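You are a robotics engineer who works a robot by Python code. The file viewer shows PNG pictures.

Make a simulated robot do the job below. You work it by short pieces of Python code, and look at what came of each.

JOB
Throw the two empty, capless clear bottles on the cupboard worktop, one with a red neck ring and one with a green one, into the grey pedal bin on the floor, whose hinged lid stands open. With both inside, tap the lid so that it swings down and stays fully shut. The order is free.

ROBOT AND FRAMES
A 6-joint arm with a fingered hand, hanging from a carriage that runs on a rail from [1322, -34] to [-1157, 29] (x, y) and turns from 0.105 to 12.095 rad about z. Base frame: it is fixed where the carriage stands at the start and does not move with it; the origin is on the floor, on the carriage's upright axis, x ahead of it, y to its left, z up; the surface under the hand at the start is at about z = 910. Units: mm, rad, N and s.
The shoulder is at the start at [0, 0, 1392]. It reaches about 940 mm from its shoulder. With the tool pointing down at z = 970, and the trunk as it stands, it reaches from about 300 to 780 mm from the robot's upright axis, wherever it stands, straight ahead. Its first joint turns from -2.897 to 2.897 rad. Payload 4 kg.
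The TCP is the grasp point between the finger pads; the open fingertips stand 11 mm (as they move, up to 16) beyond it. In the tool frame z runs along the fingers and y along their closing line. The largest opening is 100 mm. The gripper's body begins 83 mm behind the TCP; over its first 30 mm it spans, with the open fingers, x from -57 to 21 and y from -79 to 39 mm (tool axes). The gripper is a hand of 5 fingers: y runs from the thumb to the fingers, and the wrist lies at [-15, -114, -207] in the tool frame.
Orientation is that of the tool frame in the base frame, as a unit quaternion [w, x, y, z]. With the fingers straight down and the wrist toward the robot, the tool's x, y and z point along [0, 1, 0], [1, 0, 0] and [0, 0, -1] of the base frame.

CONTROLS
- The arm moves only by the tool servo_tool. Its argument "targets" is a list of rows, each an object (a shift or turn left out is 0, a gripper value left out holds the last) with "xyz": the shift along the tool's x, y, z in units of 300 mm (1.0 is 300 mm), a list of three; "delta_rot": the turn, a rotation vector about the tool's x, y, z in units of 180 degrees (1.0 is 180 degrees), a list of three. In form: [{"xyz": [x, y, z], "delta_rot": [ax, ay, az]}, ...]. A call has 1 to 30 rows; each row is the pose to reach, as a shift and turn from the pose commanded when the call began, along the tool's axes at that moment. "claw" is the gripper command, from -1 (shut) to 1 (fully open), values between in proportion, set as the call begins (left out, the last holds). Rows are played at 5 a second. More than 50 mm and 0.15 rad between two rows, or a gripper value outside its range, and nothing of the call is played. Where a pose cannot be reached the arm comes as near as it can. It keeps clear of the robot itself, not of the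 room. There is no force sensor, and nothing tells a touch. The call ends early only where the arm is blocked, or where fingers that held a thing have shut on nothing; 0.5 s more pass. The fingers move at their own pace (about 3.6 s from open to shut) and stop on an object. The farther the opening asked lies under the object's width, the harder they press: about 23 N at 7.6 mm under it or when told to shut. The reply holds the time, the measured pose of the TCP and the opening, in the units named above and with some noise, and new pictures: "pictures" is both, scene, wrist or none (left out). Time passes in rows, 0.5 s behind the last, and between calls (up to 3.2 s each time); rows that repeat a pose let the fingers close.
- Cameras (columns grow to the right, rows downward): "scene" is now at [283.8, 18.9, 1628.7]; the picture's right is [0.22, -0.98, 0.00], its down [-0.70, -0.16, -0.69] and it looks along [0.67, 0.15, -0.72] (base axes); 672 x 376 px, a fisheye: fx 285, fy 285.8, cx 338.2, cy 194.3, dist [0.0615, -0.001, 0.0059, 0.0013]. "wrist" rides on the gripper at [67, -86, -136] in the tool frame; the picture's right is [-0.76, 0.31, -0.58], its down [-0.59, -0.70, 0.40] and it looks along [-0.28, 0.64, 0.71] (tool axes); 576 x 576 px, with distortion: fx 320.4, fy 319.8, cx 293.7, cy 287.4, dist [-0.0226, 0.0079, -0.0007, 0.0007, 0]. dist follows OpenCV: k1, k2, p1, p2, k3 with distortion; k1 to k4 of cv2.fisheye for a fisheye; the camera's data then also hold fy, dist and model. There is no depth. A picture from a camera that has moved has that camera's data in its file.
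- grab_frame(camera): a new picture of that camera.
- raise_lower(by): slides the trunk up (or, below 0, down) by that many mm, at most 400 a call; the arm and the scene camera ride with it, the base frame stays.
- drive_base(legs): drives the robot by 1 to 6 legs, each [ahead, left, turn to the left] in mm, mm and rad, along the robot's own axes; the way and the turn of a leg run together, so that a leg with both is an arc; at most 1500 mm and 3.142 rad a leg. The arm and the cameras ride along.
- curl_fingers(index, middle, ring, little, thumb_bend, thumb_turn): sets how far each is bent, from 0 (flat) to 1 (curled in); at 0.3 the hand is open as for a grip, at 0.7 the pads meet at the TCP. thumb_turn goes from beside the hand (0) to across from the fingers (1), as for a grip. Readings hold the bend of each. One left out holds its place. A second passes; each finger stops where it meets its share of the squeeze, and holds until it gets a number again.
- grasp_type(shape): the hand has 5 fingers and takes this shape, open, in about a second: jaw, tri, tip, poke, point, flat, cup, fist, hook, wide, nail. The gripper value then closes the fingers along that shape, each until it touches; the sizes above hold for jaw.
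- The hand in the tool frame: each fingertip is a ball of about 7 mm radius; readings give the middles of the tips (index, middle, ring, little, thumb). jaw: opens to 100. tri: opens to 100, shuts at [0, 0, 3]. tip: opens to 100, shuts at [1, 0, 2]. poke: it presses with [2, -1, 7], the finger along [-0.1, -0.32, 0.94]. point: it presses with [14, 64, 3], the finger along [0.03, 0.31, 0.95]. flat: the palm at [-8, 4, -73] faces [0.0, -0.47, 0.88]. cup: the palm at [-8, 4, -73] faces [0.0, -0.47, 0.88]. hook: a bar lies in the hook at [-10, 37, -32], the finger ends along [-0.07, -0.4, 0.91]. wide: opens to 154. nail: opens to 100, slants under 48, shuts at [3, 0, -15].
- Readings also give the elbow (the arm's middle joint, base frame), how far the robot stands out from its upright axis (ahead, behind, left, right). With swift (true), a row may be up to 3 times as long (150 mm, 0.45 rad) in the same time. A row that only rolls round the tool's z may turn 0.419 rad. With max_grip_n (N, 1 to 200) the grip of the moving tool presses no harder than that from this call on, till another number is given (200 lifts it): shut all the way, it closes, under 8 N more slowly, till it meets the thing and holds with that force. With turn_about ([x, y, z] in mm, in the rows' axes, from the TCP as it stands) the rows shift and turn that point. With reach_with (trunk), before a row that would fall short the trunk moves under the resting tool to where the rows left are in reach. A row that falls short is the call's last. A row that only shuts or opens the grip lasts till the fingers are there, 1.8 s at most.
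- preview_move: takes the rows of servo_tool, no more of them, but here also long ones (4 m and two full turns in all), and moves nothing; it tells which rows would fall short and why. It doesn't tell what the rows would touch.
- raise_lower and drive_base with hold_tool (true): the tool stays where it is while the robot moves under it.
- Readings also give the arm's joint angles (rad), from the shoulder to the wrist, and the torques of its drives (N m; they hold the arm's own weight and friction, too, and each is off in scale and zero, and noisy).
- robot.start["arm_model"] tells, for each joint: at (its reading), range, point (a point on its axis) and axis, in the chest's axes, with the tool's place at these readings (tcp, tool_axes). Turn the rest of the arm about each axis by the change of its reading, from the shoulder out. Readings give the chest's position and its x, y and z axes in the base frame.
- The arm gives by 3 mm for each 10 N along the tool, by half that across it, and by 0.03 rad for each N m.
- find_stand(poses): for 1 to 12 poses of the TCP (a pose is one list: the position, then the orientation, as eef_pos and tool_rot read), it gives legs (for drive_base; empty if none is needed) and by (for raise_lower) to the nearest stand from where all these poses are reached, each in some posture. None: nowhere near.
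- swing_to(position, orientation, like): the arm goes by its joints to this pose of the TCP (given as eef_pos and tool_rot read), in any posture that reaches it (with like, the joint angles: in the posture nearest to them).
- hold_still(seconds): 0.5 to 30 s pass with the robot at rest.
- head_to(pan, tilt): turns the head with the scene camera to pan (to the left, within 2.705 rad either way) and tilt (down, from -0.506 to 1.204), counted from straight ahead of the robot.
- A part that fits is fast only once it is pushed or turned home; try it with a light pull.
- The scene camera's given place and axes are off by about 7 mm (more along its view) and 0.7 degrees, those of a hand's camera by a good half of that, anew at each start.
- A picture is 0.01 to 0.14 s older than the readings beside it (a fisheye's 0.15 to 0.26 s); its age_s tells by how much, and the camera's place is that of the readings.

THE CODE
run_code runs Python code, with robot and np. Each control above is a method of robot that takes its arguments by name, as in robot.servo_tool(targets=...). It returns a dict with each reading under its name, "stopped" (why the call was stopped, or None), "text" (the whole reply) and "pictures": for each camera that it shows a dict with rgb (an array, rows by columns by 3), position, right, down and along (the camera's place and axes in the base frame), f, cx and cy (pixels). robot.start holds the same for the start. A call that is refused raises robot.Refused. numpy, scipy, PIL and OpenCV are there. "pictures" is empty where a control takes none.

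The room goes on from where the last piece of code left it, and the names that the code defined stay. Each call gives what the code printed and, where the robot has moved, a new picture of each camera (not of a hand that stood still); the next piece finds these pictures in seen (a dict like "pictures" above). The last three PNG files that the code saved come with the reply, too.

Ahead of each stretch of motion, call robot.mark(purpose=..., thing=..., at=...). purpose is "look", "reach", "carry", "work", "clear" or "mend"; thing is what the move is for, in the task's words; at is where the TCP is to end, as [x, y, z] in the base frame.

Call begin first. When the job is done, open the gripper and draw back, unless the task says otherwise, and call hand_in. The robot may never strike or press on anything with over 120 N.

Request:
begin()

```text
The code runs in /workdir/runs/start0.
clock: 0.0
eef_pos: [634.2, 193.4, 1212.3]
tool_rot: [0.0, 0.707, 0.707, -0.001]
grip_width: 100.2
shape: jaw
bend: [0.3, 0.3, 0.3, 0.3, 0.3, 0.98]
fingertips: [[6.0, 55.3, 0.1], [-10.2, 57.3, 3.9], [-27.9, 56.9, 0.3], [-44.2, 52.8, -21.6], [0.1, -57.8, 2.8]]
joint angles: [-0.257, 0.925, 0.0, 1.531, -0.55, -1.868, 0.737]
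joint torques: [-0.3, 13.88, -0.78, 7.3, 0.39, 0.92, -0.06]
elbow: [306.8, 80.6, 1199.1]
trunk travel left (down, up): [-425.0, 175.0]
robot x, y, heading: [-0.5, 0.7, -0.0]
stands out: [705.0, 94.0, 278.0, 94.0]
chest position: [0.0, 0.4, 1393.5]
chest axes: [[1.0, 0.0, 0.0], [0.0, 1.0, 0.0], [0.0, 0.0, 1.0]]
head pan, tilt: [0.222, 0.808]
at 0 s; pictures: scene, wrist
```

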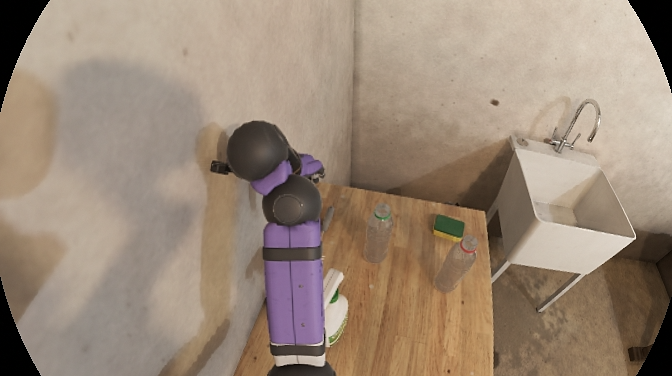

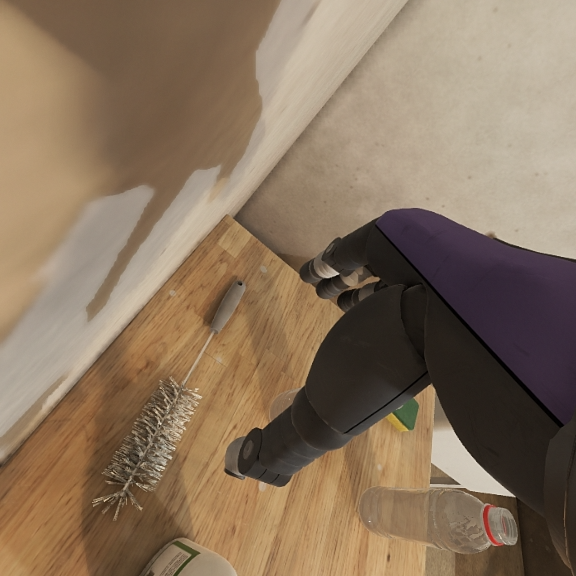

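```python
s=robot.start
for k,v in s.items():
    if k not in('pictures','text'): print(k,v)
for c,p in s['pictures'].items():
    print(c,{k:v for k,v in p.items() if k!='rgb'})
import os; print(os.getcwd(), os.listdir('.'))
print([m for m in dir(robot) if not m.startswith('_')])
```

```text
stopped None
clock 0.0
eef_pos [634.2, 193.4, 1212.3]
tool_rot [0.0, 0.707, 0.707, -0.001]
grip_width 100.2
shape jaw
bend [0.3, 0.3, 0.3, 0.3, 0.3, 0.98]
fingertips [[6.0, 55.3, 0.1], [-10.2, 57.3, 3.9], [-27.9, 56.9, 0.3], [-44.2, 52.8, -21.6], [0.1, -57.8, 2.8]]
joint angles [-0.257, 0.925, 0.0, 1.531, -0.55, -1.868, 0.737]
joint torques [-0.3, 13.88, -0.78, 7.3, 0.39, 0.92, -0.06]
elbow [306.8, 80.6, 1199.1]
trunk travel left (down, up) [-425.0, 175.0]
robot x, y, heading [-0.5, 0.7, -0.0]
stands out [705.0, 94.0, 278.0, 94.0]
chest position [0.0, 0.4, 1393.5]
chest axes [[1.0, 0.0, 0.0], [0.0, 1.0, 0.0], [0.0, 0.0, 1.0]]
head pan, tilt [0.222, 0.808]
arm_model {'at': [-0.25639, 0.9245, 0.0, 1.531, -0.54926, -1.86733, 0.73601], 'range': [[-2.86234, 2.86234], [-1.15192, 2.16421], [0.0, 0.0], [0.03491, 2.56563], [-1.46608, 1.46608], [-2.00713, 2.00713], [-3.00197, 3.00197]], 'point': [[0.0, 0.0, 102.8], [0.0, 0.0, 0.0], [86.0, 22.5, -67.0], [308.5, 80.9, -193.6], [489.5, 128.3, -24.1], [520.0, 178.5, 27.4], [562.2, 178.5, -28.5]], 'axis': [[0.0, 0.0, -1.0], [0.2536, -0.9673, 0.0], [0.0, 0.0, 0.0], [0.2536, -0.9673, 0.0], [0.7485, 0.1962, -0.6335], [0.5362, -0.7412, 0.4039], [0.6018, 0.0001, -0.7986]], 'slides': [False, False, False, False, False, False, False], 'tcp': [634.2, 193.5, -179.5], 'tool_axes': [[0.0, 1.0, 0.0001], [1.0, 0.0, 0.0], [0.0, 0.0001, -1.0]]}
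scene {'position': array([ 283.8,   18.9, 1628.7]), 'right': array([ 0.2199, -0.9755,  0.    ]), 'down': array([-0.7048, -0.1588, -0.6914]), 'along': array([ 0.6745,  0.152 , -0.7225]), 'f': 285.0, 'cx': 338.2, 'cy': 194.3, 'fy': 285.8, 'dist': array([ 0.0615, -0.001 ,  0.0059,  0.0013]), 'model': 'fisheye', 'age_s': 0.176}
wrist {'position': array([ 546.5,  259.7, 1348.5]), 'right': array([ 0.3072, -0.7576,  0.5759]), 'down': array([-0.7029, -0.5886, -0.3995]), 'along': array([ 0.6416, -0.2821, -0.7133]), 'f': 320.4, 'cx': 293.7, 'cy': 287.4, 'fy': 319.8, 'dist': array([-0.0226,  0.0079, -0.0007,  0.0007,  0.    ]), 'model': 'radial', 'age_s': 0.047}
/workdir/runs/start0 ['now.json', '.link', '.new', '.mark', '.shown', 'printed.txt', 'pics']
['Refused', 'start']
at 0 s; pictures: none, as the robot has not moved
```

```python
import cv2, json
from PIL import Image
from scipy.spatial.transform import Rotation as Rot
P={}
P['s0']=robot.start['pictures']['scene']; P['w0']=robot.start['pictures']['wrist']
def save(p,name,scale=2,box=None):
    im=p['rgb'] if isinstance(p,dict) else p
    if box: im=im[box[1]:box[3],box[0]:box[2]]
    im=cv2.resize(np.ascontiguousarray(im),None,fx=scale,fy=scale,interpolation=cv2.INTER_CUBIC)
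    Image.fromarray(im).save(name+'.png')
def show(r):
    for k,v in r.items():
        if k not in('pictures','text','arm_model'): print(k,v)
robot.mark(purpose='look',thing='grey pedal bin',at=[634,193,1212])
r=robot.head_to(pan=-1.2,tilt=0.95)
show(r)
P['s1']=r['pictures']['scene']; print({k:v for k,v in P['s1'].items() if k!='rgb'})
save(P['s1'],'a')
```

```text
stopped None
clock 1.9
eef_pos [634.3, 193.4, 1212.3]
tool_rot [0.0, 0.707, 0.707, -0.001]
grip_width 100.2
shape jaw
bend [0.3, 0.3, 0.3, 0.3, 0.3, 0.98]
fingertips [[6.0, 55.3, 0.1], [-10.2, 57.3, 3.9], [-27.9, 56.9, 0.3], [-44.2, 52.8, -21.6], [0.1, -57.8, 2.8]]
joint angles [-0.257, 0.925, 0.0, 1.531, -0.55, -1.868, 0.737]
joint torques [0.03, 13.67, -0.15, 7.56, 0.46, 0.95, -0.11]
elbow [306.8, 80.6, 1199.1]
trunk travel left (down, up) [-425.0, 175.0]
robot x, y, heading [-0.5, 0.7, -0.0]
stands out [705.0, 94.0, 278.0, 124.0]
chest position [0.0, 0.4, 1393.5]
chest axes [[1.0, 0.0, 0.0], [0.0, 1.0, 0.0], [0.0, 0.0, 1.0]]
head pan, tilt [-1.201, 0.949]
{'position': array([ 228.1,  -72.2, 1617.1]), 'right': array([-0.9321, -0.3621,  0.    ]), 'down': array([-0.2943,  0.7576, -0.5826]), 'along': array([ 0.211 , -0.543 , -0.8128]), 'f': 285.0, 'cx': 338.2, 'cy': 194.3, 'fy': 285.8, 'dist': array([ 0.0615, -0.001 ,  0.0059,  0.0013]), 'model': 'fisheye', 'age_s': 0.16}
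at 2 s; pictures: scene, wrist, a.png
```

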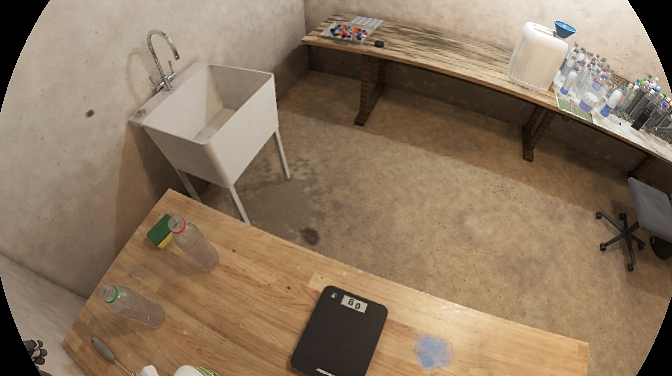

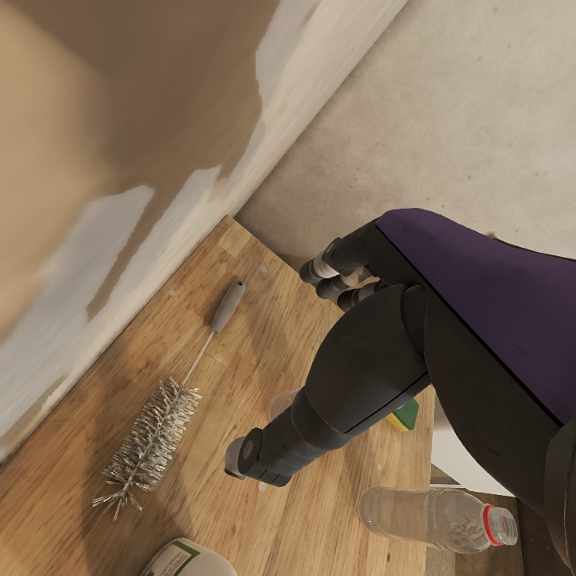

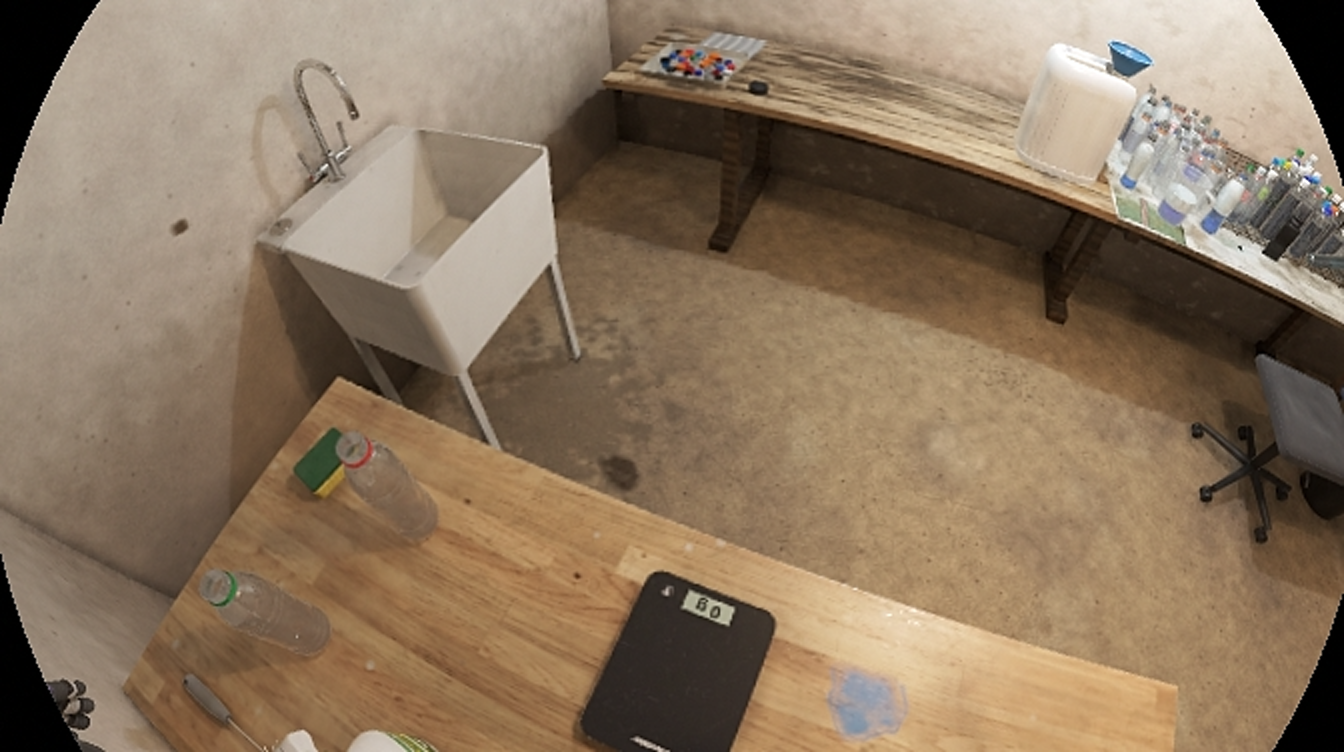

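```python
r=robot.head_to(pan=-2.6,tilt=0.85)
P['s2']=r['pictures']['scene']; print({k:v for k,v in P['s2'].items() if k!='rgb'})
save(P['s2'],'a')
```

```text
{'position': array([ 128.4,  -43. , 1625. ]), 'right': array([-0.5148,  0.8573,  0.    ]), 'down': array([ 0.6446,  0.387 , -0.6593]), 'along': array([-0.5653, -0.3394, -0.7519]), 'f': 285.0, 'cx': 338.2, 'cy': 194.3, 'fy': 285.8, 'dist': array([ 0.0615, -0.001 ,  0.0059,  0.0013]), 'model': 'fisheye', 'age_s': 0.157}
at 4 s; pictures: scene, wrist, a.png
```

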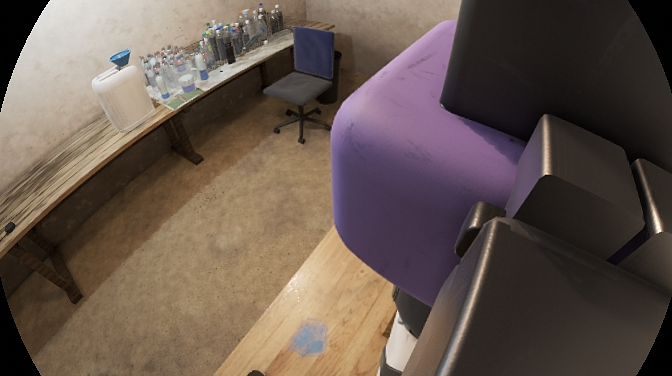

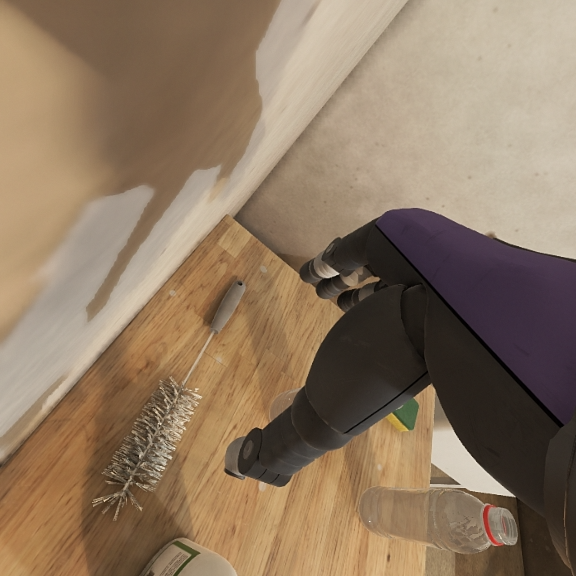

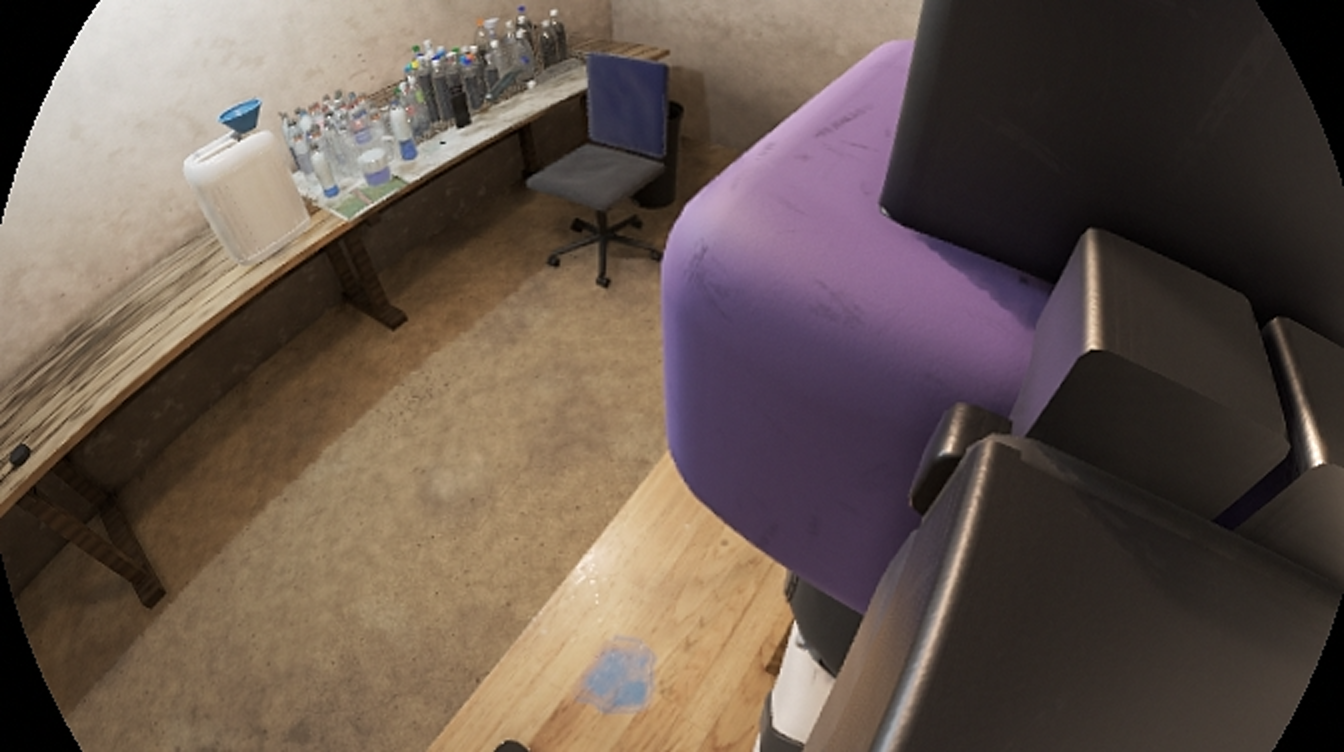

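```python
def K(p): return np.array([[p['f'],0,p['cx']],[0,p.get('fy',p['f']),p['cy']],[0,0,1.]])
def ray(p,u,v):
    pt=np.array([[[u,v]]],float)
    if p['model']=='fisheye': 
        x=(u-p['cx'])/p['f']; y=(v-p['cy'])/p['fy']; td=np.hypot(x,y); k=p['dist']; t=td
        for _ in range(30):
            f=t*(1+k[0]*t**2+k[1]*t**4+k[2]*t**6+k[3]*t**8)-td
            t-=f/(1+3*k[0]*t**2+5*k[1]*t**4+7*k[2]*t**6+9*k[3]*t**8)
        d=np.array([np.sin(t)*x/max(td,1e-9),np.sin(t)*y/max(td,1e-9),np.cos(t)])
    else:
        n=cv2.undistortPoints(pt,K(p),np.array(p['dist']))[0,0]; d=np.array([n[0],n[1],1.])
    d=d[0]*p['right']+d[1]*p['down']+d[2]*p['along']
    return np.array(p['position'],float), d/np.linalg.norm(d)
def proj(p,X):
    X=np.atleast_2d(np.array(X,float))-p['position']
    c=np.stack([X@p['right'],X@p['down'],X@p['along']],1)
    if p['model']=='fisheye':
        r=np.hypot(c[:,0],c[:,1]); t=np.arctan2(r,c[:,2]); k=p['dist']
        td=t*(1+k[0]*t**2+k[1]*t**4+k[2]*t**6+k[3]*t**8)
        return np.stack([p['cx']+p['f']*td*c[:,0]/r,p['cy']+p['fy']*td*c[:,1]/r],1)
    return cv2.projectPoints(c,np.zeros(3),np.zeros(3),K(p),np.array(p['dist']))[0][:,0]
def onz(p,u,v,z):
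    o,d=ray(p,u,v); return o+d*(z-o[2])/d[2]
def tri(*obs):
    A=np.zeros((3,3));b=np.zeros(3);R=[]
    for p,u,v in obs:
        o,d=ray(p,u,v); M=np.eye(3)-np.outer(d,d); A+=M;b+=M@o;R.append((o,M))
    X=np.linalg.solve(A,b); return X.round(1),[round(np.linalg.norm(M@(X-o)),1) for o,M in R]
np.set_printoptions(suppress=True,precision=3)
save(P['s0'],'a',5,(300,170,510,360))
save(P['s1'],'b',5,(40,180,260,376))
save(P['w0'],'c',4,(260,370,540,576))
```

```text
at 4 s; pictures: a.png, b.png, c.png
```

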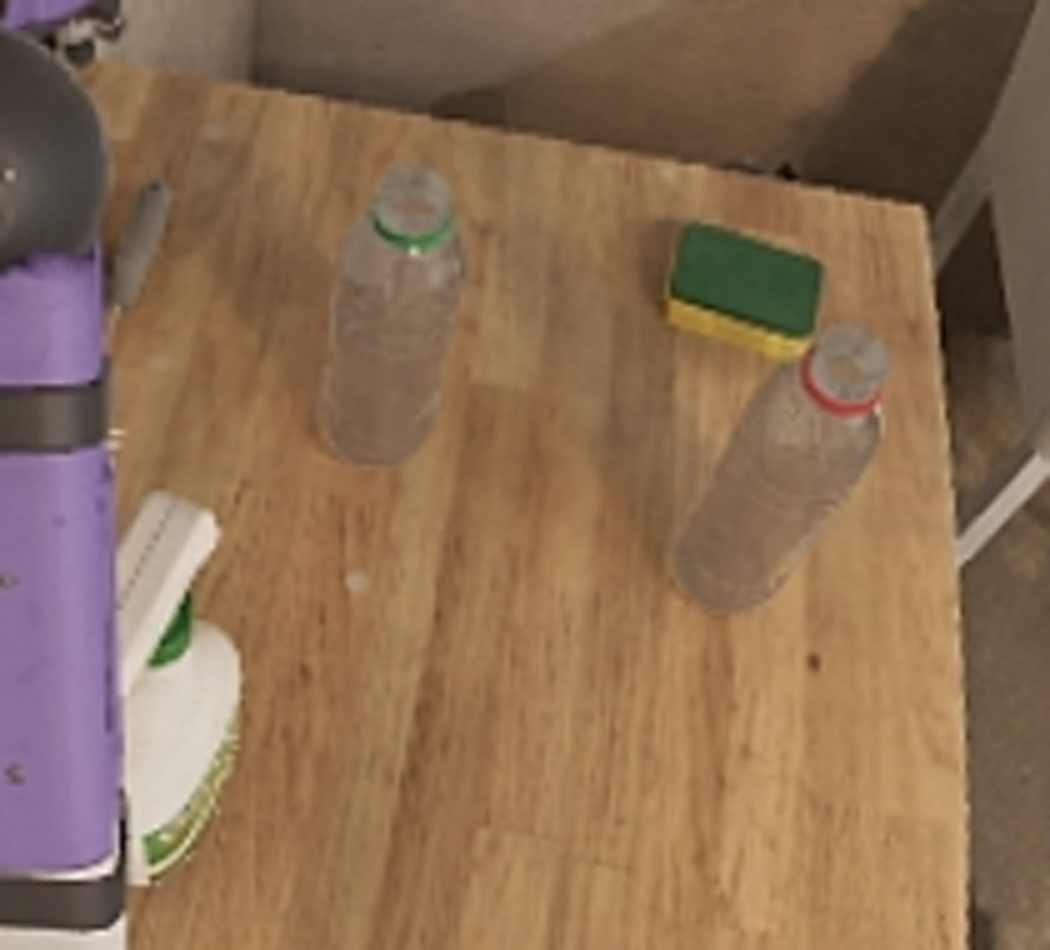

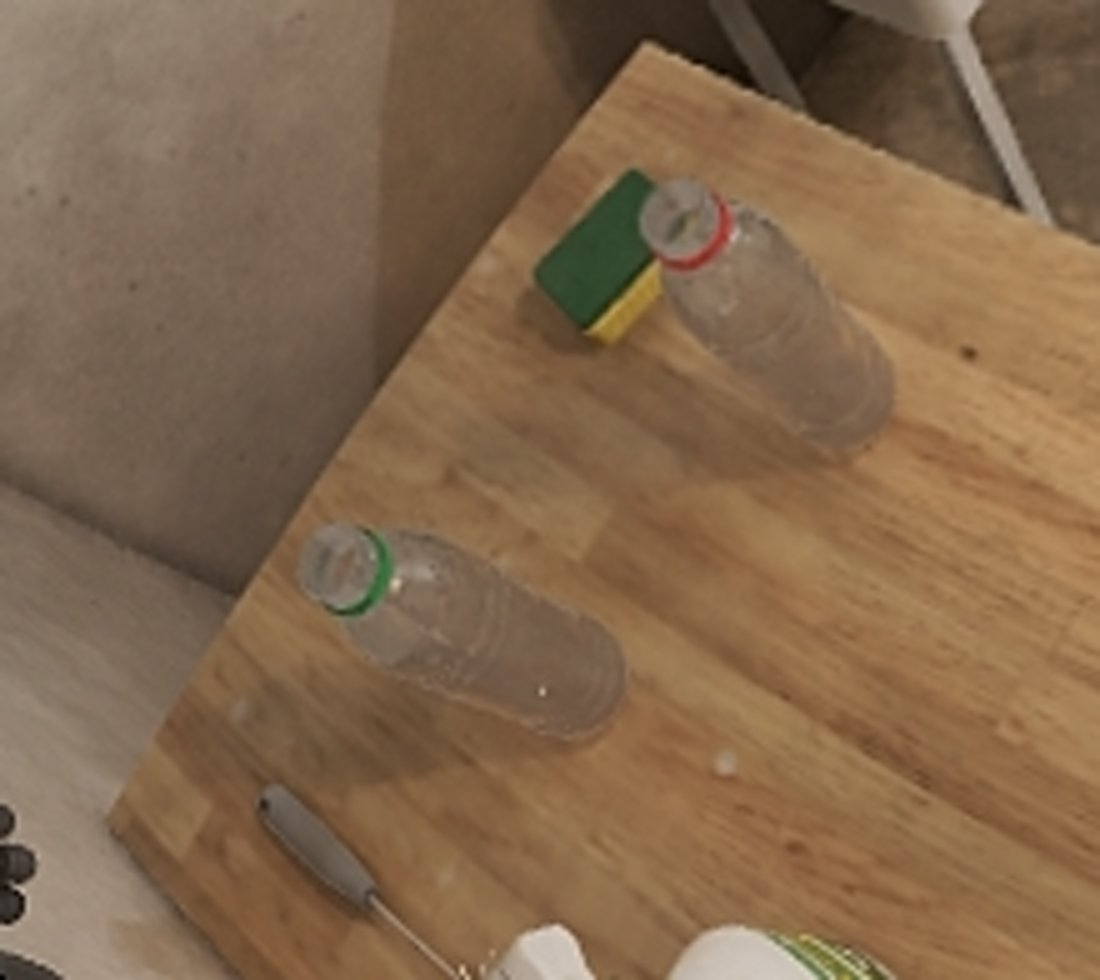

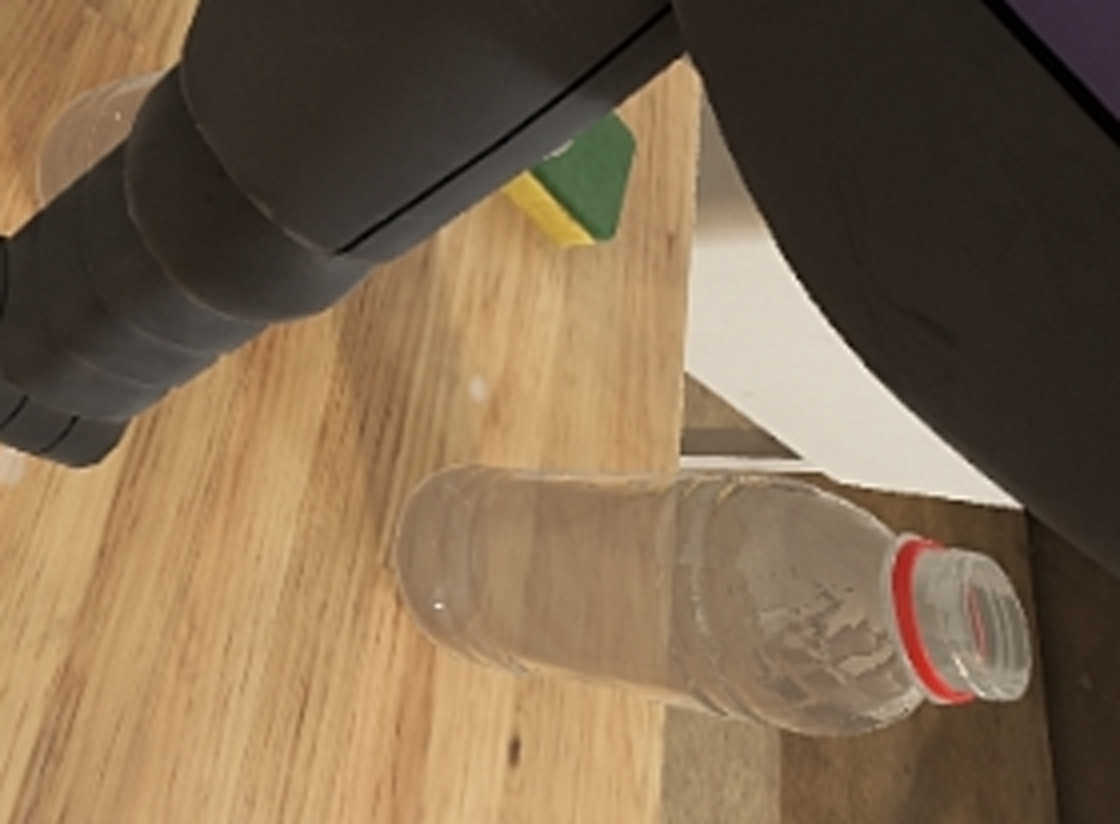

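```python
def A(x,y): return (P['s0'],300+(x+.5)/5-.5,170+(y+.5)/5-.5)
def B(x,y): return (P['s1'],40+(x+.5)/5-.5,180+(y+.5)/5-.5)
def C(x,y): return (P['w0'],260+(x+.5)/4-.5,370+(y+.5)/4-.5)
print('red mouth',tri(A(850,358),B(678,216),C(996,625)))
print('red ring',tri(A(841,381),B(691,231),C(935,620)))
print('green mouth',tri(A(414,195),B(335,563)))
print('knot',tri(A(814,661),B(968,352),C(514,750)))
print('spot',tri(A(357,581),B(726,763),C(5,465)))
print('corner FR',tri(A(924,205),B(645,42)), onz(*A(924,205),910),onz(*B(645,42),910))
print('corner FL',tri(B(108,822),(P['w0'],227,214)), onz(*B(108,822),910),onz(P['w0'],227,214,910))
print('brush end',tri(A(159,188),B(265,803),(P['w0'],240,283)))
print('red base',onz(*A(728,565),915),onz(*B(840,400),915),onz(*C(470,560),915))
print('green base',onz(*A(374,418),915),onz(*B(575,683),915))
for z in (1090,1100,1110,1120): print(z,onz(*A(414,195),z),onz(*B(335,563),z))
print('sprayer nozzle',tri(A(185,510),B(550,935)))
print('back corner',onz(P['s1'],588.5,343,910))
print('scale',[onz(P['s1'],u/2,v/2,925) for u,v in[(652,570),(778,612),(580,725)]])
print('wall line',onz(P['w0'],0,468,910),onz(P['s0'],232,375,910))
```

```text
red mouth (array([ 668.3, -199. , 1120.6]), [np.float64(11.1), np.float64(6.9), np.float64(5.1)])
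red ring (array([ 668.6, -200.1, 1103.7]), [np.float64(9.9), np.float64(5.2), np.float64(6.3)])
green mouth (array([ 802.3,   14.3, 1038.6]), [np.float64(5.0), np.float64(5.0)])
knot (array([ 621.5, -256.2,  904.6]), [np.float64(12.0), np.float64(6.1), np.float64(9.7)])
spot (array([629. ,   3.9, 899.7]), [np.float64(12.1), np.float64(6.7), np.float64(8.9)])
corner FR (array([1088.5, -406.2,  801.4]), [np.float64(7.1), np.float64(7.1)]) [ 991.029 -354.629  910.   ] [ 965.459 -357.991  910.   ]
corner FL (array([1010. ,  267.1,  879.8]), [np.float64(2.5), np.float64(2.5)]) [974.5   252.626 910.   ] [983.516 266.399 910.   ]
brush end (array([885. , 177.8, 902.7]), [np.float64(9.9), np.float64(5.2), np.float64(4.9)])
red base [ 681.549 -200.306  915.   ] [ 667.735 -202.688  915.   ] [ 663.922 -200.654  915.   ]
green base [740.736  12.997 915.   ] [721.072   5.636 915.   ]
1090 [ 762.74   12.93 1090.  ] [ 745.485    7.971 1090.   ]
1100 [ 753.849   13.041 1100.   ] [ 735.669    6.45  1100.   ]
1110 [ 744.959   13.152 1110.   ] [ 725.854    4.929 1110.   ]
1120 [ 736.068   13.263 1120.   ] [ 716.038    3.408 1120.   ]
sprayer nozzle (array([611.5,  98.9, 997.5]), [np.float64(3.2), np.float64(3.2)])
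back corner [-430.377 -321.202  910.   ]
scale [array([ 335.718, -265.203,  925.   ]), array([ 172.139, -268.888,  925.   ]), array([340.247, -59.242, 925.   ])]
wall line [531.651 285.365 910.   ] [315.759 286.972 910.   ]
at 4 s; pictures: none, as the robot has not moved
```

```python
def ortho(p,z,x0,x1,y0,y1,res=1.):
    xs=np.arange(x0,x1,res); ys=np.arange(y1,y0,-res)
    X,Y=np.meshgrid(xs,ys); W=np.stack([X.ravel(),Y.ravel(),np.full(X.size,float(z))],1)
    uv=proj(p,W).astype(np.float32)
    c=W-p['position']; cosang=(c@p['along'])/np.linalg.norm(c,axis=1)
    uv[cosang<(0.55 if p['model']!='fisheye' else 0)]=-10
    uv=uv.reshape(*X.shape,2)
    return cv2.remap(p['rgb'],uv[...,0],uv[...,1],cv2.INTER_CUBIC)
for n,k in zip('abc',['s0','s1','w0']):
    save(ortho(P[k],910,250,1050,-400,330),n,1)
```

```text
at 4 s; pictures: a.png, b.png, c.png
```

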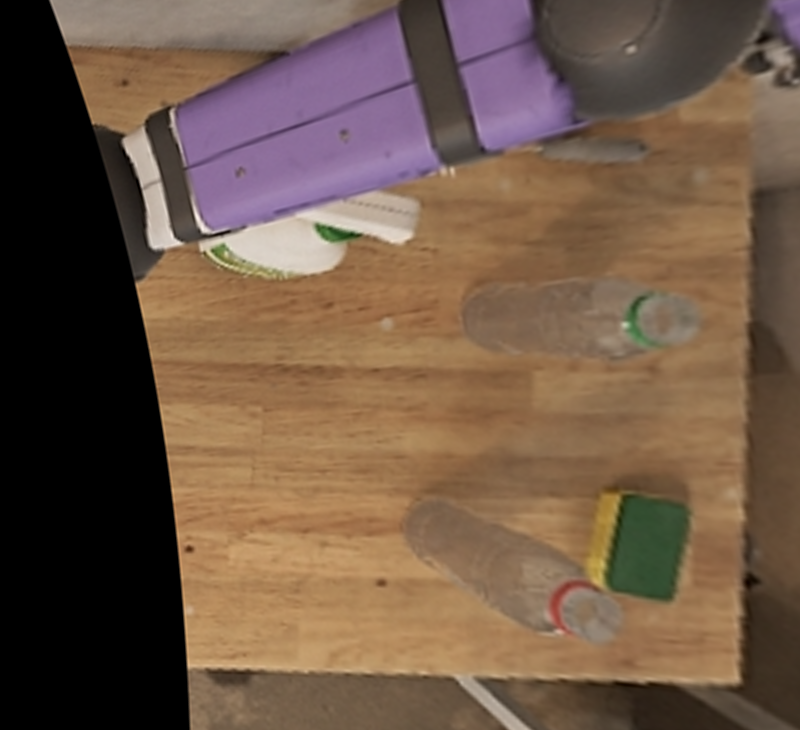

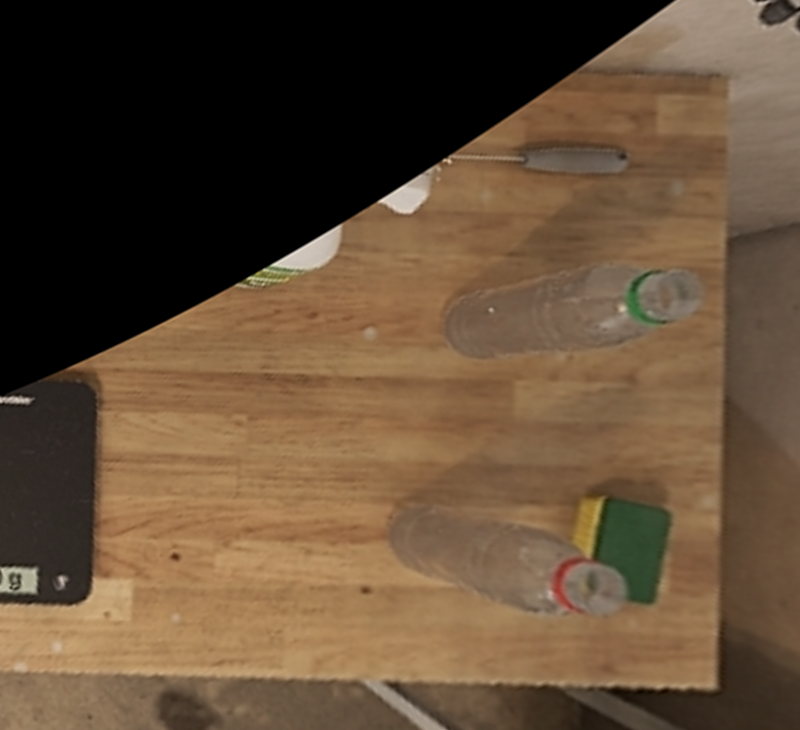

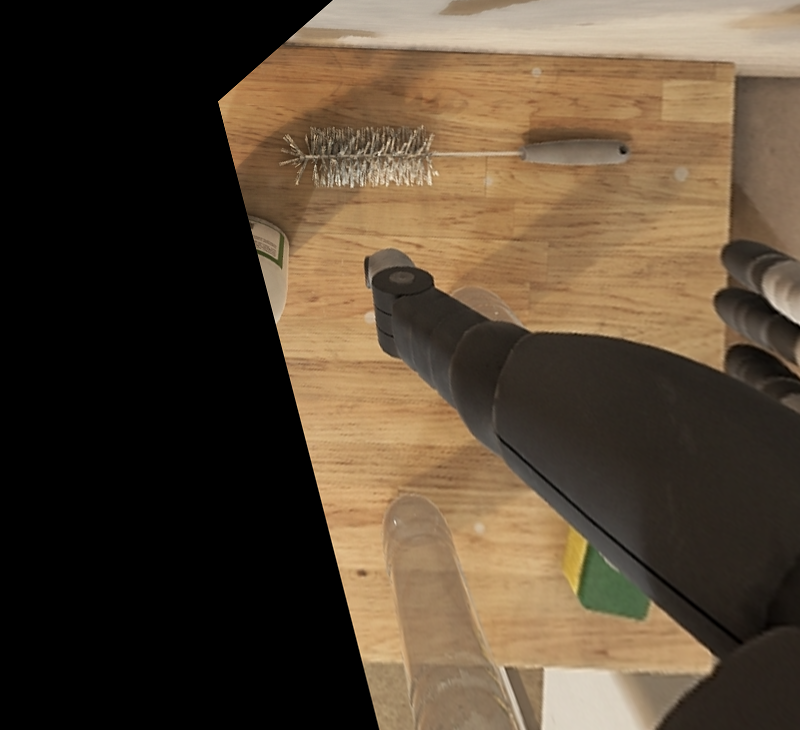

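```python
from scipy.optimize import least_squares
def O(k,x,y):
    uv=proj(P[k],[250+x,330-y,910])[0]; return (k,uv[0],uv[1])
def a_(x,y): return ('s0',)+A(x,y)[1:]
def b_(x,y): return ('s1',)+B(x,y)[1:]
def c_(x,y): return ('w0',)+C(x,y)[1:]
plane=[[a_(814,661),b_(968,352),c_(514,750)],
 [a_(357,581),b_(726,763),O('w0',370,317)],
 [O('s0',700,175),O('s1',678,188),O('w0',681,174)],
 [O('s0',505,186),O('s1',487,196),O('w0',489,181)],
 [O('s0',189,549),O('s1',175,556)],
 [O('s0',729,493),O('s1',707,500)],
 [O('s0',741,685),O('s1',718,690)],
 [O('s1',727,75),O('w0',735,63)]]
free=[[a_(850,358),b_(678,216),c_(996,625)],[a_(414,195),b_(335,563)],[O('s0',642,149),O('s1',622,157),O('w0',623,150)]]
def sift(k1,k2,n=60):
    s=cv2.SIFT_create(contrastThreshold=0.02)
    f=lambda k:s.detectAndCompute(cv2.cvtColor(cv2.resize(P[k]['rgb'],None,fx=2,fy=2,interpolation=cv2.INTER_CUBIC),cv2.COLOR_RGB2GRAY),None)
    (p1,d1),(p2,d2)=f(k1),f(k2); out=[]
    for m,m2 in cv2.BFMatcher().knnMatch(d1,d2,k=2):
        if m.distance<0.7*m2.distance:
            u=(np.array(p1[m.queryIdx].pt)+.25)/2-.5; v=(np.array(p2[m.trainIdx].pt)+.25)/2-.5
            r1=ray(P[k1],*u);r2=ray(P[k2],*v)
            n_=np.cross(r2[0]-r1[0],r1[1]); n_/=np.linalg.norm(n_)
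            if abs(n_@r2[1])<0.035 and r1[1]@r2[1]>0.95: out.append((m.distance,[(k1,*u),(k2,*v)]))
    out.sort(key=lambda t:t[0]); return [o for _,o in out[:n]]
m01=sift('s0','s1'); m12=sift('s1','s2'); print(len(m01),len(m12))
def corr(p,c):
    q=dict(p); M=np.stack([p['right'],p['down'],p['along']],1)
    M2=M@Rot.from_rotvec(c[:3]).as_matrix()
    q['right'],q['down'],q['along']=M2.T; q['position']=p['position']+M@c[3:6]; return q
def bundle(plane,free,x0=None):
    keys={o[0] for t in plane+free for o in t}
    def res(x):
        Q={k:corr(P[k],x[:6] if k[0]=='s' else x[6:12]) for k in keys}
        out=[]
        for i,t in enumerate(plane+free):
            rs=[ray(Q[k],u,v) for k,u,v in t]
            if i>=len(plane) and len(t)==2:
                n_=np.cross(rs[1][0]-rs[0][0],rs[0][1]+rs[1][1]); n_/=np.linalg.norm(n_)
                out.append(n_@(rs[0][1]-rs[1][1])*285/0.7); continue
            Am=np.zeros((3,3));b=np.zeros(3)
            for o,d in rs:
                M=np.eye(3)-np.outer(d,d);Am+=M;b+=M@o
            if i<len(plane): Am[2,2]+=1e3;b[2]+=1e3*x[12]
            X=np.linalg.solve(Am,b)
            for k,u,v in t: out+=list((proj(Q[k],X)[0]-[u,v])/0.6)
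        out+=list(x[:3]/0.010)+list(x[3:6]/[5,5,8])+list(x[6:9]/0.006)+list(x[9:12]/[3,3,4])+[(x[12]-910)/4]
        return np.array(out)
    if x0 is None: x0=np.r_[np.zeros(12),910]
    s=least_squares(res,x0,loss='soft_l1',f_scale=2,x_scale=np.r_[[.01]*3,[5]*3,[.01]*3,[5]*3,5])
    return s
S=bundle(plane,free+m01+m12); cal=S.x; print(cal, np.sqrt(np.mean(S.fun**2)), np.abs(S.fun[:60]).max())
def Q(k): return corr(P[k],cal[:6] if k[0]=='s' else cal[6:12])
def T(*obs): return tri(*[(Q(k),u,v) for k,u,v in obs])
def Z(o,z): return onz(Q(o[0]),o[1],o[2],z).round(1)
for t in plane+free: print(T(*t))
print('red base',Z(a_(728,565),915),Z(b_(840,400),915),Z(c_(470,560),915))
print('green base',Z(a_(374,418),915),Z(b_(575,683),915))
for z in (1100,1110,1120): print(z,Z(a_(414,195),z),Z(b_(335,563),z))
```

```text
60 60
[ -0.005  -0.005   0.005  -1.026   4.427  -6.107   0.007   0.002  -0.005
   0.625   0.658  -0.085 908.912] 1.2780957365161218 8.716426143677278
(array([ 618.8, -249.3,  908.2]), [np.float64(0.3), np.float64(0.8), np.float64(1.1)])
(array([624.5,   9.7, 908.2]), [np.float64(0.6), np.float64(0.3), np.float64(0.4)])
(array([935.6, 156.4, 910.2]), [np.float64(1.2), np.float64(1.1), np.float64(0.2)])
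(array([743. , 147.5, 909. ]), [np.float64(0.5), np.float64(0.6), np.float64(0.4)])
(array([ 424.6, -212.7,  918.2]), [np.float64(0.2), np.float64(0.2)])
(array([ 963.2, -159.1,  909.6]), [np.float64(0.2), np.float64(0.2)])
(array([ 980.9, -353.1,  902.1]), [np.float64(0.1), np.float64(0.1)])
(array([983.5, 268.2, 914.5]), [np.float64(0.8), np.float64(0.8)])
(array([ 665.6, -193.1, 1122.5]), [np.float64(1.1), np.float64(1.7), np.float64(1.1)])
(array([ 730. ,   15.5, 1112.1]), [np.float64(0.5), np.float64(0.5)])
(array([868.1, 181.8, 922.1]), [np.float64(1.0), np.float64(0.8), np.float64(0.5)])
red base [ 667.8 -196.4  915. ] [ 671.  -191.5  915. ] [ 669.6 -203.9  915. ]
green base [727.3  16.1 915. ] [726.1  17.9 915. ]
1100 [ 741.2   15.2 1100. ] [ 741.4   17.6 1100. ]
1110 [ 732.4   15.2 1110. ] [ 731.5   16.  1110. ]
1120 [ 723.6   15.3 1120. ] [ 721.6   14.4 1120. ]
at 4 s; pictures: none, as the robot has not moved
```

```python
def prof(o,c):
    oo,d=ray(Q(o[0]),o[1],o[2]); c=np.array(c,float)
    t=((c-oo[:2])@d[:2])/(d[:2]@d[:2]); X=oo+t*d
    n=np.array([-d[1],d[0]]); n/=np.linalg.norm(n)
    return round(float((X[:2]-c)@n),1), round(float(X[2]),1)
RED=[666.5,-195]; GRN=[728,16]
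print([prof(c_(*p),RED) for p in[(470,464),(600,476),(700,472),(790,478),(850,502),(892,540),(910,535),(935,541),(965,549)]])
print([prof(c_(*p),RED) for p in[(490,668),(600,688),(720,716),(820,735),(880,726),(920,700),(945,704),(970,700),(1005,700)]])
print([prof(a_(*p),GRN) for p in[(319,410),(331,330),(337,280),(372,222),(377,195)]],[prof(a_(*p),GRN) for p in[(436,420),(455,330),(466,275),(455,222),(451,195)]])
print([prof(a_(*p),RED) for p in[(675,545),(725,460),(755,405),(802,370),(813,350)]],[prof(a_(*p),RED) for p in[(775,590),(835,520),(875,460),(880,395),(888,368)]])
AM=robot.start['arm_model']
def fk(q,all=False):
    R=np.eye(3);t=np.zeros(3);pts=[]
    for i in range(7):
        p=np.array(AM['point'][i]);a=np.array(AM['axis'][i])
        pts.append(R@p+t)
        if np.linalg.norm(a)>0:
            Ri=Rot.from_rotvec(a/np.linalg.norm(a)*(q[i]-AM['at'][i])).as_matrix()
            t=t+R@(p-Ri@p);R=R@Ri
    pos=R@np.array(AM['tcp'])+t; Rt=R@np.array(AM['tool_axes']).T
    return (pos,Rt,np.array(pts)) if all else (pos,Rt)
idx=[0,1,3,4,5,6]; RG=np.array(AM['range'])[idx]
def ik(pos,Rt,q0,chest=(0,0,1393.5),head=0):
    Rc=Rot.from_euler('z',head).as_matrix(); p=Rc.T@(np.array(pos)-chest); Rr=Rc.T@Rt
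    def f(x):
        q=np.zeros(7);q[idx]=x;a,b=fk(q); return np.r_[a-p,300*Rot.from_matrix(b@Rr.T).as_rotvec()]
    s=least_squares(f,np.clip(np.array(q0)[idx],RG[:,0]+1e-3,RG[:,1]-1e-3),bounds=(RG[:,0],RG[:,1]))
    q=np.zeros(7);q[idx]=s.x; pts=fk(q,True)[2]@Rc.T+chest
    return q,round(np.linalg.norm(s.fun),1),pts
Rdown=np.array([[0,1,0],[1,0,0],[0,0,-1.]]).T
def Rz(a): return Rot.from_euler('z',a).as_matrix()
q0=robot.start['joint angles']
for pos,yaw in[([667,-195,1200],-.28),([667,-195,1100],-.28),([667,-195,1100],0),([728,16,1095],0),([728,16,1200],0),([600,-170,1300],-.28)]:
    q,e,pts=ik(pos,Rz(yaw)@Rdown,q0); print(pos,q,e,pts[3],pts[5])
save(P['w0'],'a',8,(440,480,530,570))
```

```text
[(33.9, 927.2), (32.1, 990.6), (34.9, 1033.4), (34.4, 1066.9), (28.5, 1085.9), (19.0, 1096.8), (20.7, 1102.9), (19.7, 1110.1), (18.2, 1118.5)]
[(-33.0, 934.0), (-32.5, 983.8), (-33.8, 1030.4), (-33.6, 1064.3), (-28.5, 1083.5), (-20.6, 1096.6), (-20.5, 1103.8), (-18.6, 1111.1), (-17.3, 1120.9)]
[(32.7, 915.7), (31.3, 997.3), (31.3, 1042.0), (17.4, 1090.9), (16.8, 1111.4)] [(-35.5, 927.7), (-34.2, 1017.0), (-33.3, 1064.3), (-22.5, 1101.7), (-18.1, 1120.2)]
[(31.0, 908.2), (30.2, 1004.8), (30.3, 1057.4), (18.7, 1097.1), (18.8, 1113.3)] [(-30.2, 926.2), (-34.1, 1012.9), (-33.1, 1070.8), (-18.2, 1110.7), (-14.7, 1128.9)]
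[667, -195, 1200] [ 0.299  0.937  0.     1.411  0.088 -1.703 -0.103] 0.0 [ 307.035  -94.69  1203.864] [ 553.139 -177.801 1406.917]
[667, -195, 1100] [ 0.254  0.796  0.     1.363  0.406 -1.51  -0.384] 2.7 [ 282.163  -73.097 1160.608] [ 553.489 -175.257 1307.734]
[667, -195, 1100] [ 0.208  0.904  0.     1.291  1.121 -1.641 -1.293] 37.6 [ 308.077  -65.146 1193.394] [ 540.111 -186.174 1328.8  ]
[728, 16, 1095] [-0.003  0.865  0.     1.195  0.012 -1.414 -0.009] 0.0 [ 306.779    1.005 1181.17 ] [ 613.817    1.06  1301.914]
[728, 16, 1200] [-0.001  1.016  0.     1.234 -0.009 -1.605  0.009] 0.0 [ 335.348    0.217 1229.977] [ 613.816    1.059 1406.913]
[600, -170, 1300] [ 0.3    1.     0.     1.674  0.03  -2.007 -0.044] 11.6 [ 317.725  -98.273 1224.41 ] [ 490.145 -154.085 1500.078]
at 4 s; pictures: a.png
```

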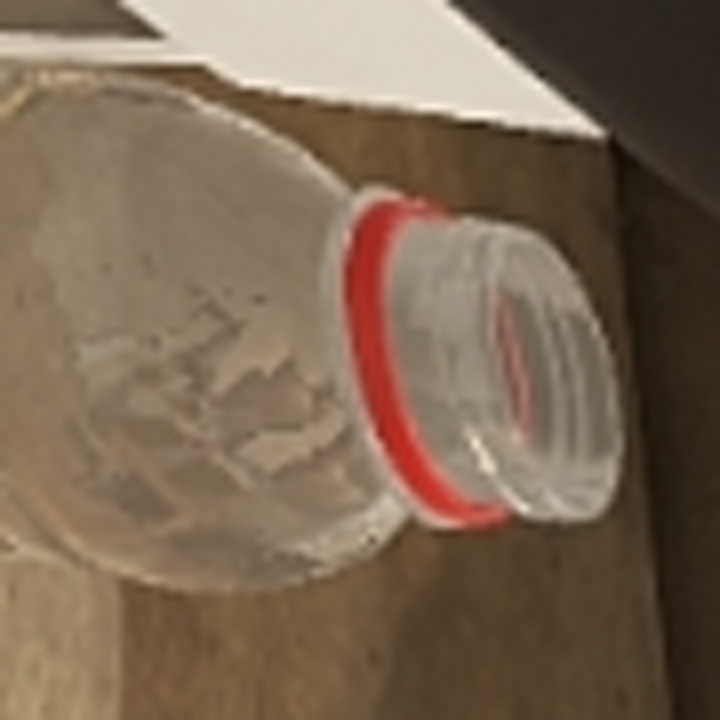

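```python
last=r
def pose(r=None):
    r=r or last; w,x,y,z=r['tool_rot']; return np.array(r['eef_pos']),Rot.from_quat([x,y,z,w]).as_matrix()
from scipy.interpolate import PchipInterpolator
from scipy.spatial.transform import Slerp
def plan(wps,step=42,rstep=0.12,start=None,nmin=2):
    p0,R0=start or pose()
    ps=np.array([p0]+[np.array(w[0],float) for w in wps]); Rs=Rot.from_matrix([R0]+[w[1] for w in wps])
    seg=np.maximum(np.linalg.norm(np.diff(ps,axis=0),axis=1)/step,(Rs[:-1].inv()*Rs[1:]).magnitude()/rstep)+1e-6
    s=np.r_[0,np.cumsum(seg)]; f=PchipInterpolator(s,ps); sl=Slerp(s,Rs)
    n=max(nmin,int(np.ceil(s[-1]+1.2))); w=np.ones(n); 
    if n>2: w[0]=w[-1]=0.45
    u=np.minimum(np.cumsum(w)/w.sum()*s[-1],s[-1])
    return [(f(t),sl(t).as_matrix()) for t in u]
def rows(path,start=None):
    p0,R0=start or pose()
    return [{'xyz':(R0.T@(p-p0)/300).tolist(),'delta_rot':(Rot.from_matrix(R0.T@R).as_rotvec()/np.pi).tolist()} for p,R in path]
def brief(r):
    global last; last=r
    for k in('stopped','clock','eef_pos','tool_rot','grip_width','bend','fingertips','joint angles','elbow','robot x, y, heading','chest position'): print(k,r.get(k))
def go(wps,step=42,rstep=0.12,**kw):
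    r=robot.servo_tool(targets=rows(plan(wps,step,rstep)),**kw); brief(r); return r
def inplane(x,y,c=(0,0)):
    d=np.array([x,y])-c; return np.arctan2(d[1],d[0])-np.arcsin(15/np.linalg.norm(d))
yawR=inplane(*RED); RR=Rz(yawR)@Rdown
tR=np.r_[RED,1111]+RR@[2.5,0,0]; yawR=inplane(*tR[:2]); RR=Rz(yawR)@Rdown
wps=[([668,0,1210],Rz(-.10)@Rdown),([668,-150,1196],Rz(-.245)@Rdown),([tR[0],tR[1],1168],RR)]
q=q0
for p,R in plan(wps):
    q,e,pts=ik(p,R,q); print(p.round(),q,e)
print(robot.preview_move(targets=rows(plan(wps)))['text'])
```

```text
[ 639.  176. 1212.] [-0.228  0.918  0.     1.536 -0.522 -1.86   0.694] 0.0
[ 649.  136. 1212.] [-0.167  0.911  0.     1.544 -0.451 -1.846  0.594] 0.0
[ 658.   97. 1212.] [-0.107  0.906  0.     1.545 -0.379 -1.83   0.493] 0.0
[ 664.   57. 1211.] [-0.049  0.903  0.     1.543 -0.302 -1.815  0.389] 0.0
[ 668.   17. 1210.] [ 0.008  0.9    0.     1.543 -0.219 -1.804  0.28 ] 0.0
[ 668.  -23. 1209.] [ 0.065  0.896  0.     1.542 -0.154 -1.796  0.196] 0.0
[ 668.  -64. 1207.] [ 0.124  0.897  0.     1.531 -0.105 -1.783  0.132] 0.0
[ 668. -105. 1203.] [ 0.181  0.9    0.     1.507 -0.057 -1.761  0.07 ] 0.0
[ 668. -143. 1197.] [ 0.234  0.904  0.     1.473 -0.014 -1.732  0.016] 0.0
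[ 668. -178. 1180.] [ 0.282  0.892  0.     1.435  0.001 -1.681 -0.001] 0.0
[ 667. -193. 1168.] [ 0.303  0.879  0.     1.416  0.    -1.65  -0.   ] 0.0
every row is in reach
fingertips at the last pose, as now bent (base frame): [[722.0, -203.0, 1168.0], [718.0, -220.0, 1164.0], [713.0, -236.0, 1168.0], [705.0, -249.0, 1189.0], [612.0, -175.0, 1165.0]]
at 4 s; pictures: scene, wrist
```

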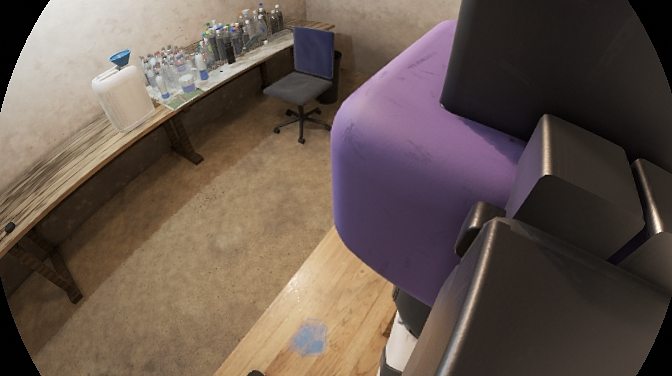

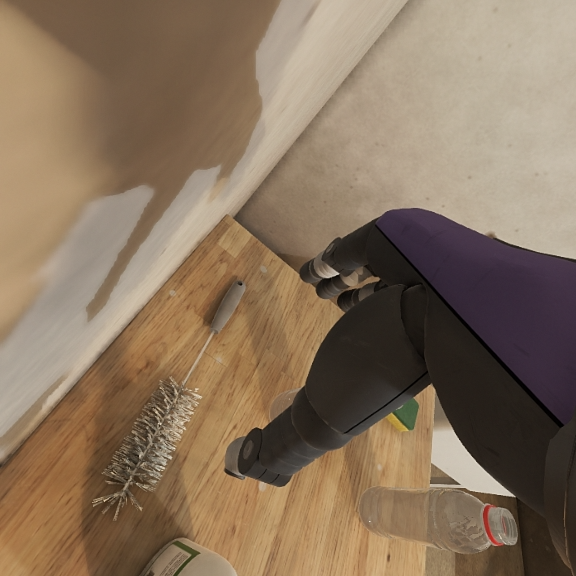

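```python
robot.mark(purpose='reach',thing='clear bottle with the red neck ring',at=tR.round().tolist())
r=robot.head_to(pan=-0.45,tilt=0.95); P['s3']=r['pictures']['scene']
r=robot.grasp_type(shape='tri'); brief(r)
r=go(wps,claw=0.45,pictures='both')
P['s4']=r['pictures']['scene'];P['w4']=r['pictures']['wrist']
def circ(c,z,rad,n=40): 
    a=np.linspace(0,2*np.pi,n); return np.stack([c[0]+rad*np.cos(a),c[1]+rad*np.sin(a),np.full(n,z)],1)
def over(k,curves,name,scale=2,box=None):
    p=Q(k); im=p['rgb']; box=box or (0,0,im.shape[1],im.shape[0])
    im=cv2.resize(np.ascontiguousarray(im[box[1]:box[3],box[0]:box[2]]),None,fx=scale,fy=scale,interpolation=cv2.INTER_CUBIC)
    for c in curves:
        uv=(proj(p,c)-box[:2]+.5)*scale-.5
        for u in uv:
            if np.all(np.abs(u)<5000): cv2.circle(im,(int(round(u[0])),int(round(u[1]))),1,(0,255,255),-1)
    Image.fromarray(im).save(name+'.png')
mod=[circ(RED,1122,17.5),circ(RED,912,31),circ(GRN,1114,17.5),circ(GRN,912,31)]
over('w4',mod,'a'); over('s4',mod,'b')
```

```text
stopped None
clock 7.2
eef_pos [634.2, 193.4, 1212.3]
tool_rot [0.0, 0.707, 0.707, -0.001]
grip_width 99.8
bend [0.31, 0.3, 0.92, 0.9, 0.29, 0.98]
fingertips [[9.1, 54.9, -0.4], [-9.2, 57.3, 3.8], [-24.6, -16.1, -37.4], [-35.6, -12.3, -39.6], [0.1, -57.8, 2.8]]
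joint angles [-0.257, 0.925, 0.0, 1.531, -0.55, -1.868, 0.737]
elbow [306.8, 80.6, 1199.1]
robot x, y, heading [-0.5, 0.7, -0.0]
chest position [0.0, 0.4, 1393.5]
stopped None
clock 9.9
eef_pos [665.8, -193.3, 1169.0]
tool_rot [-0.001, 0.804, 0.595, 0.002]
grip_width 72.1
bend [0.41, 0.41, 0.93, 0.96, 0.42, 0.99]
fingertips [[8.8, 42.7, 3.4], [-9.3, 43.4, 4.1], [-23.4, -18.0, -41.1], [-33.0, -15.2, -49.2], [0.7, -44.0, 2.7]]
joint angles [0.298, 0.881, 0.0, 1.419, 0.059, -1.655, -0.058]
elbow [295.6, -91.3, 1180.3]
robot x, y, heading [-0.5, 0.7, -0.0]
chest position [0.0, 0.4, 1393.5]
at 10 s; pictures: scene, wrist, a.png, b.png
```

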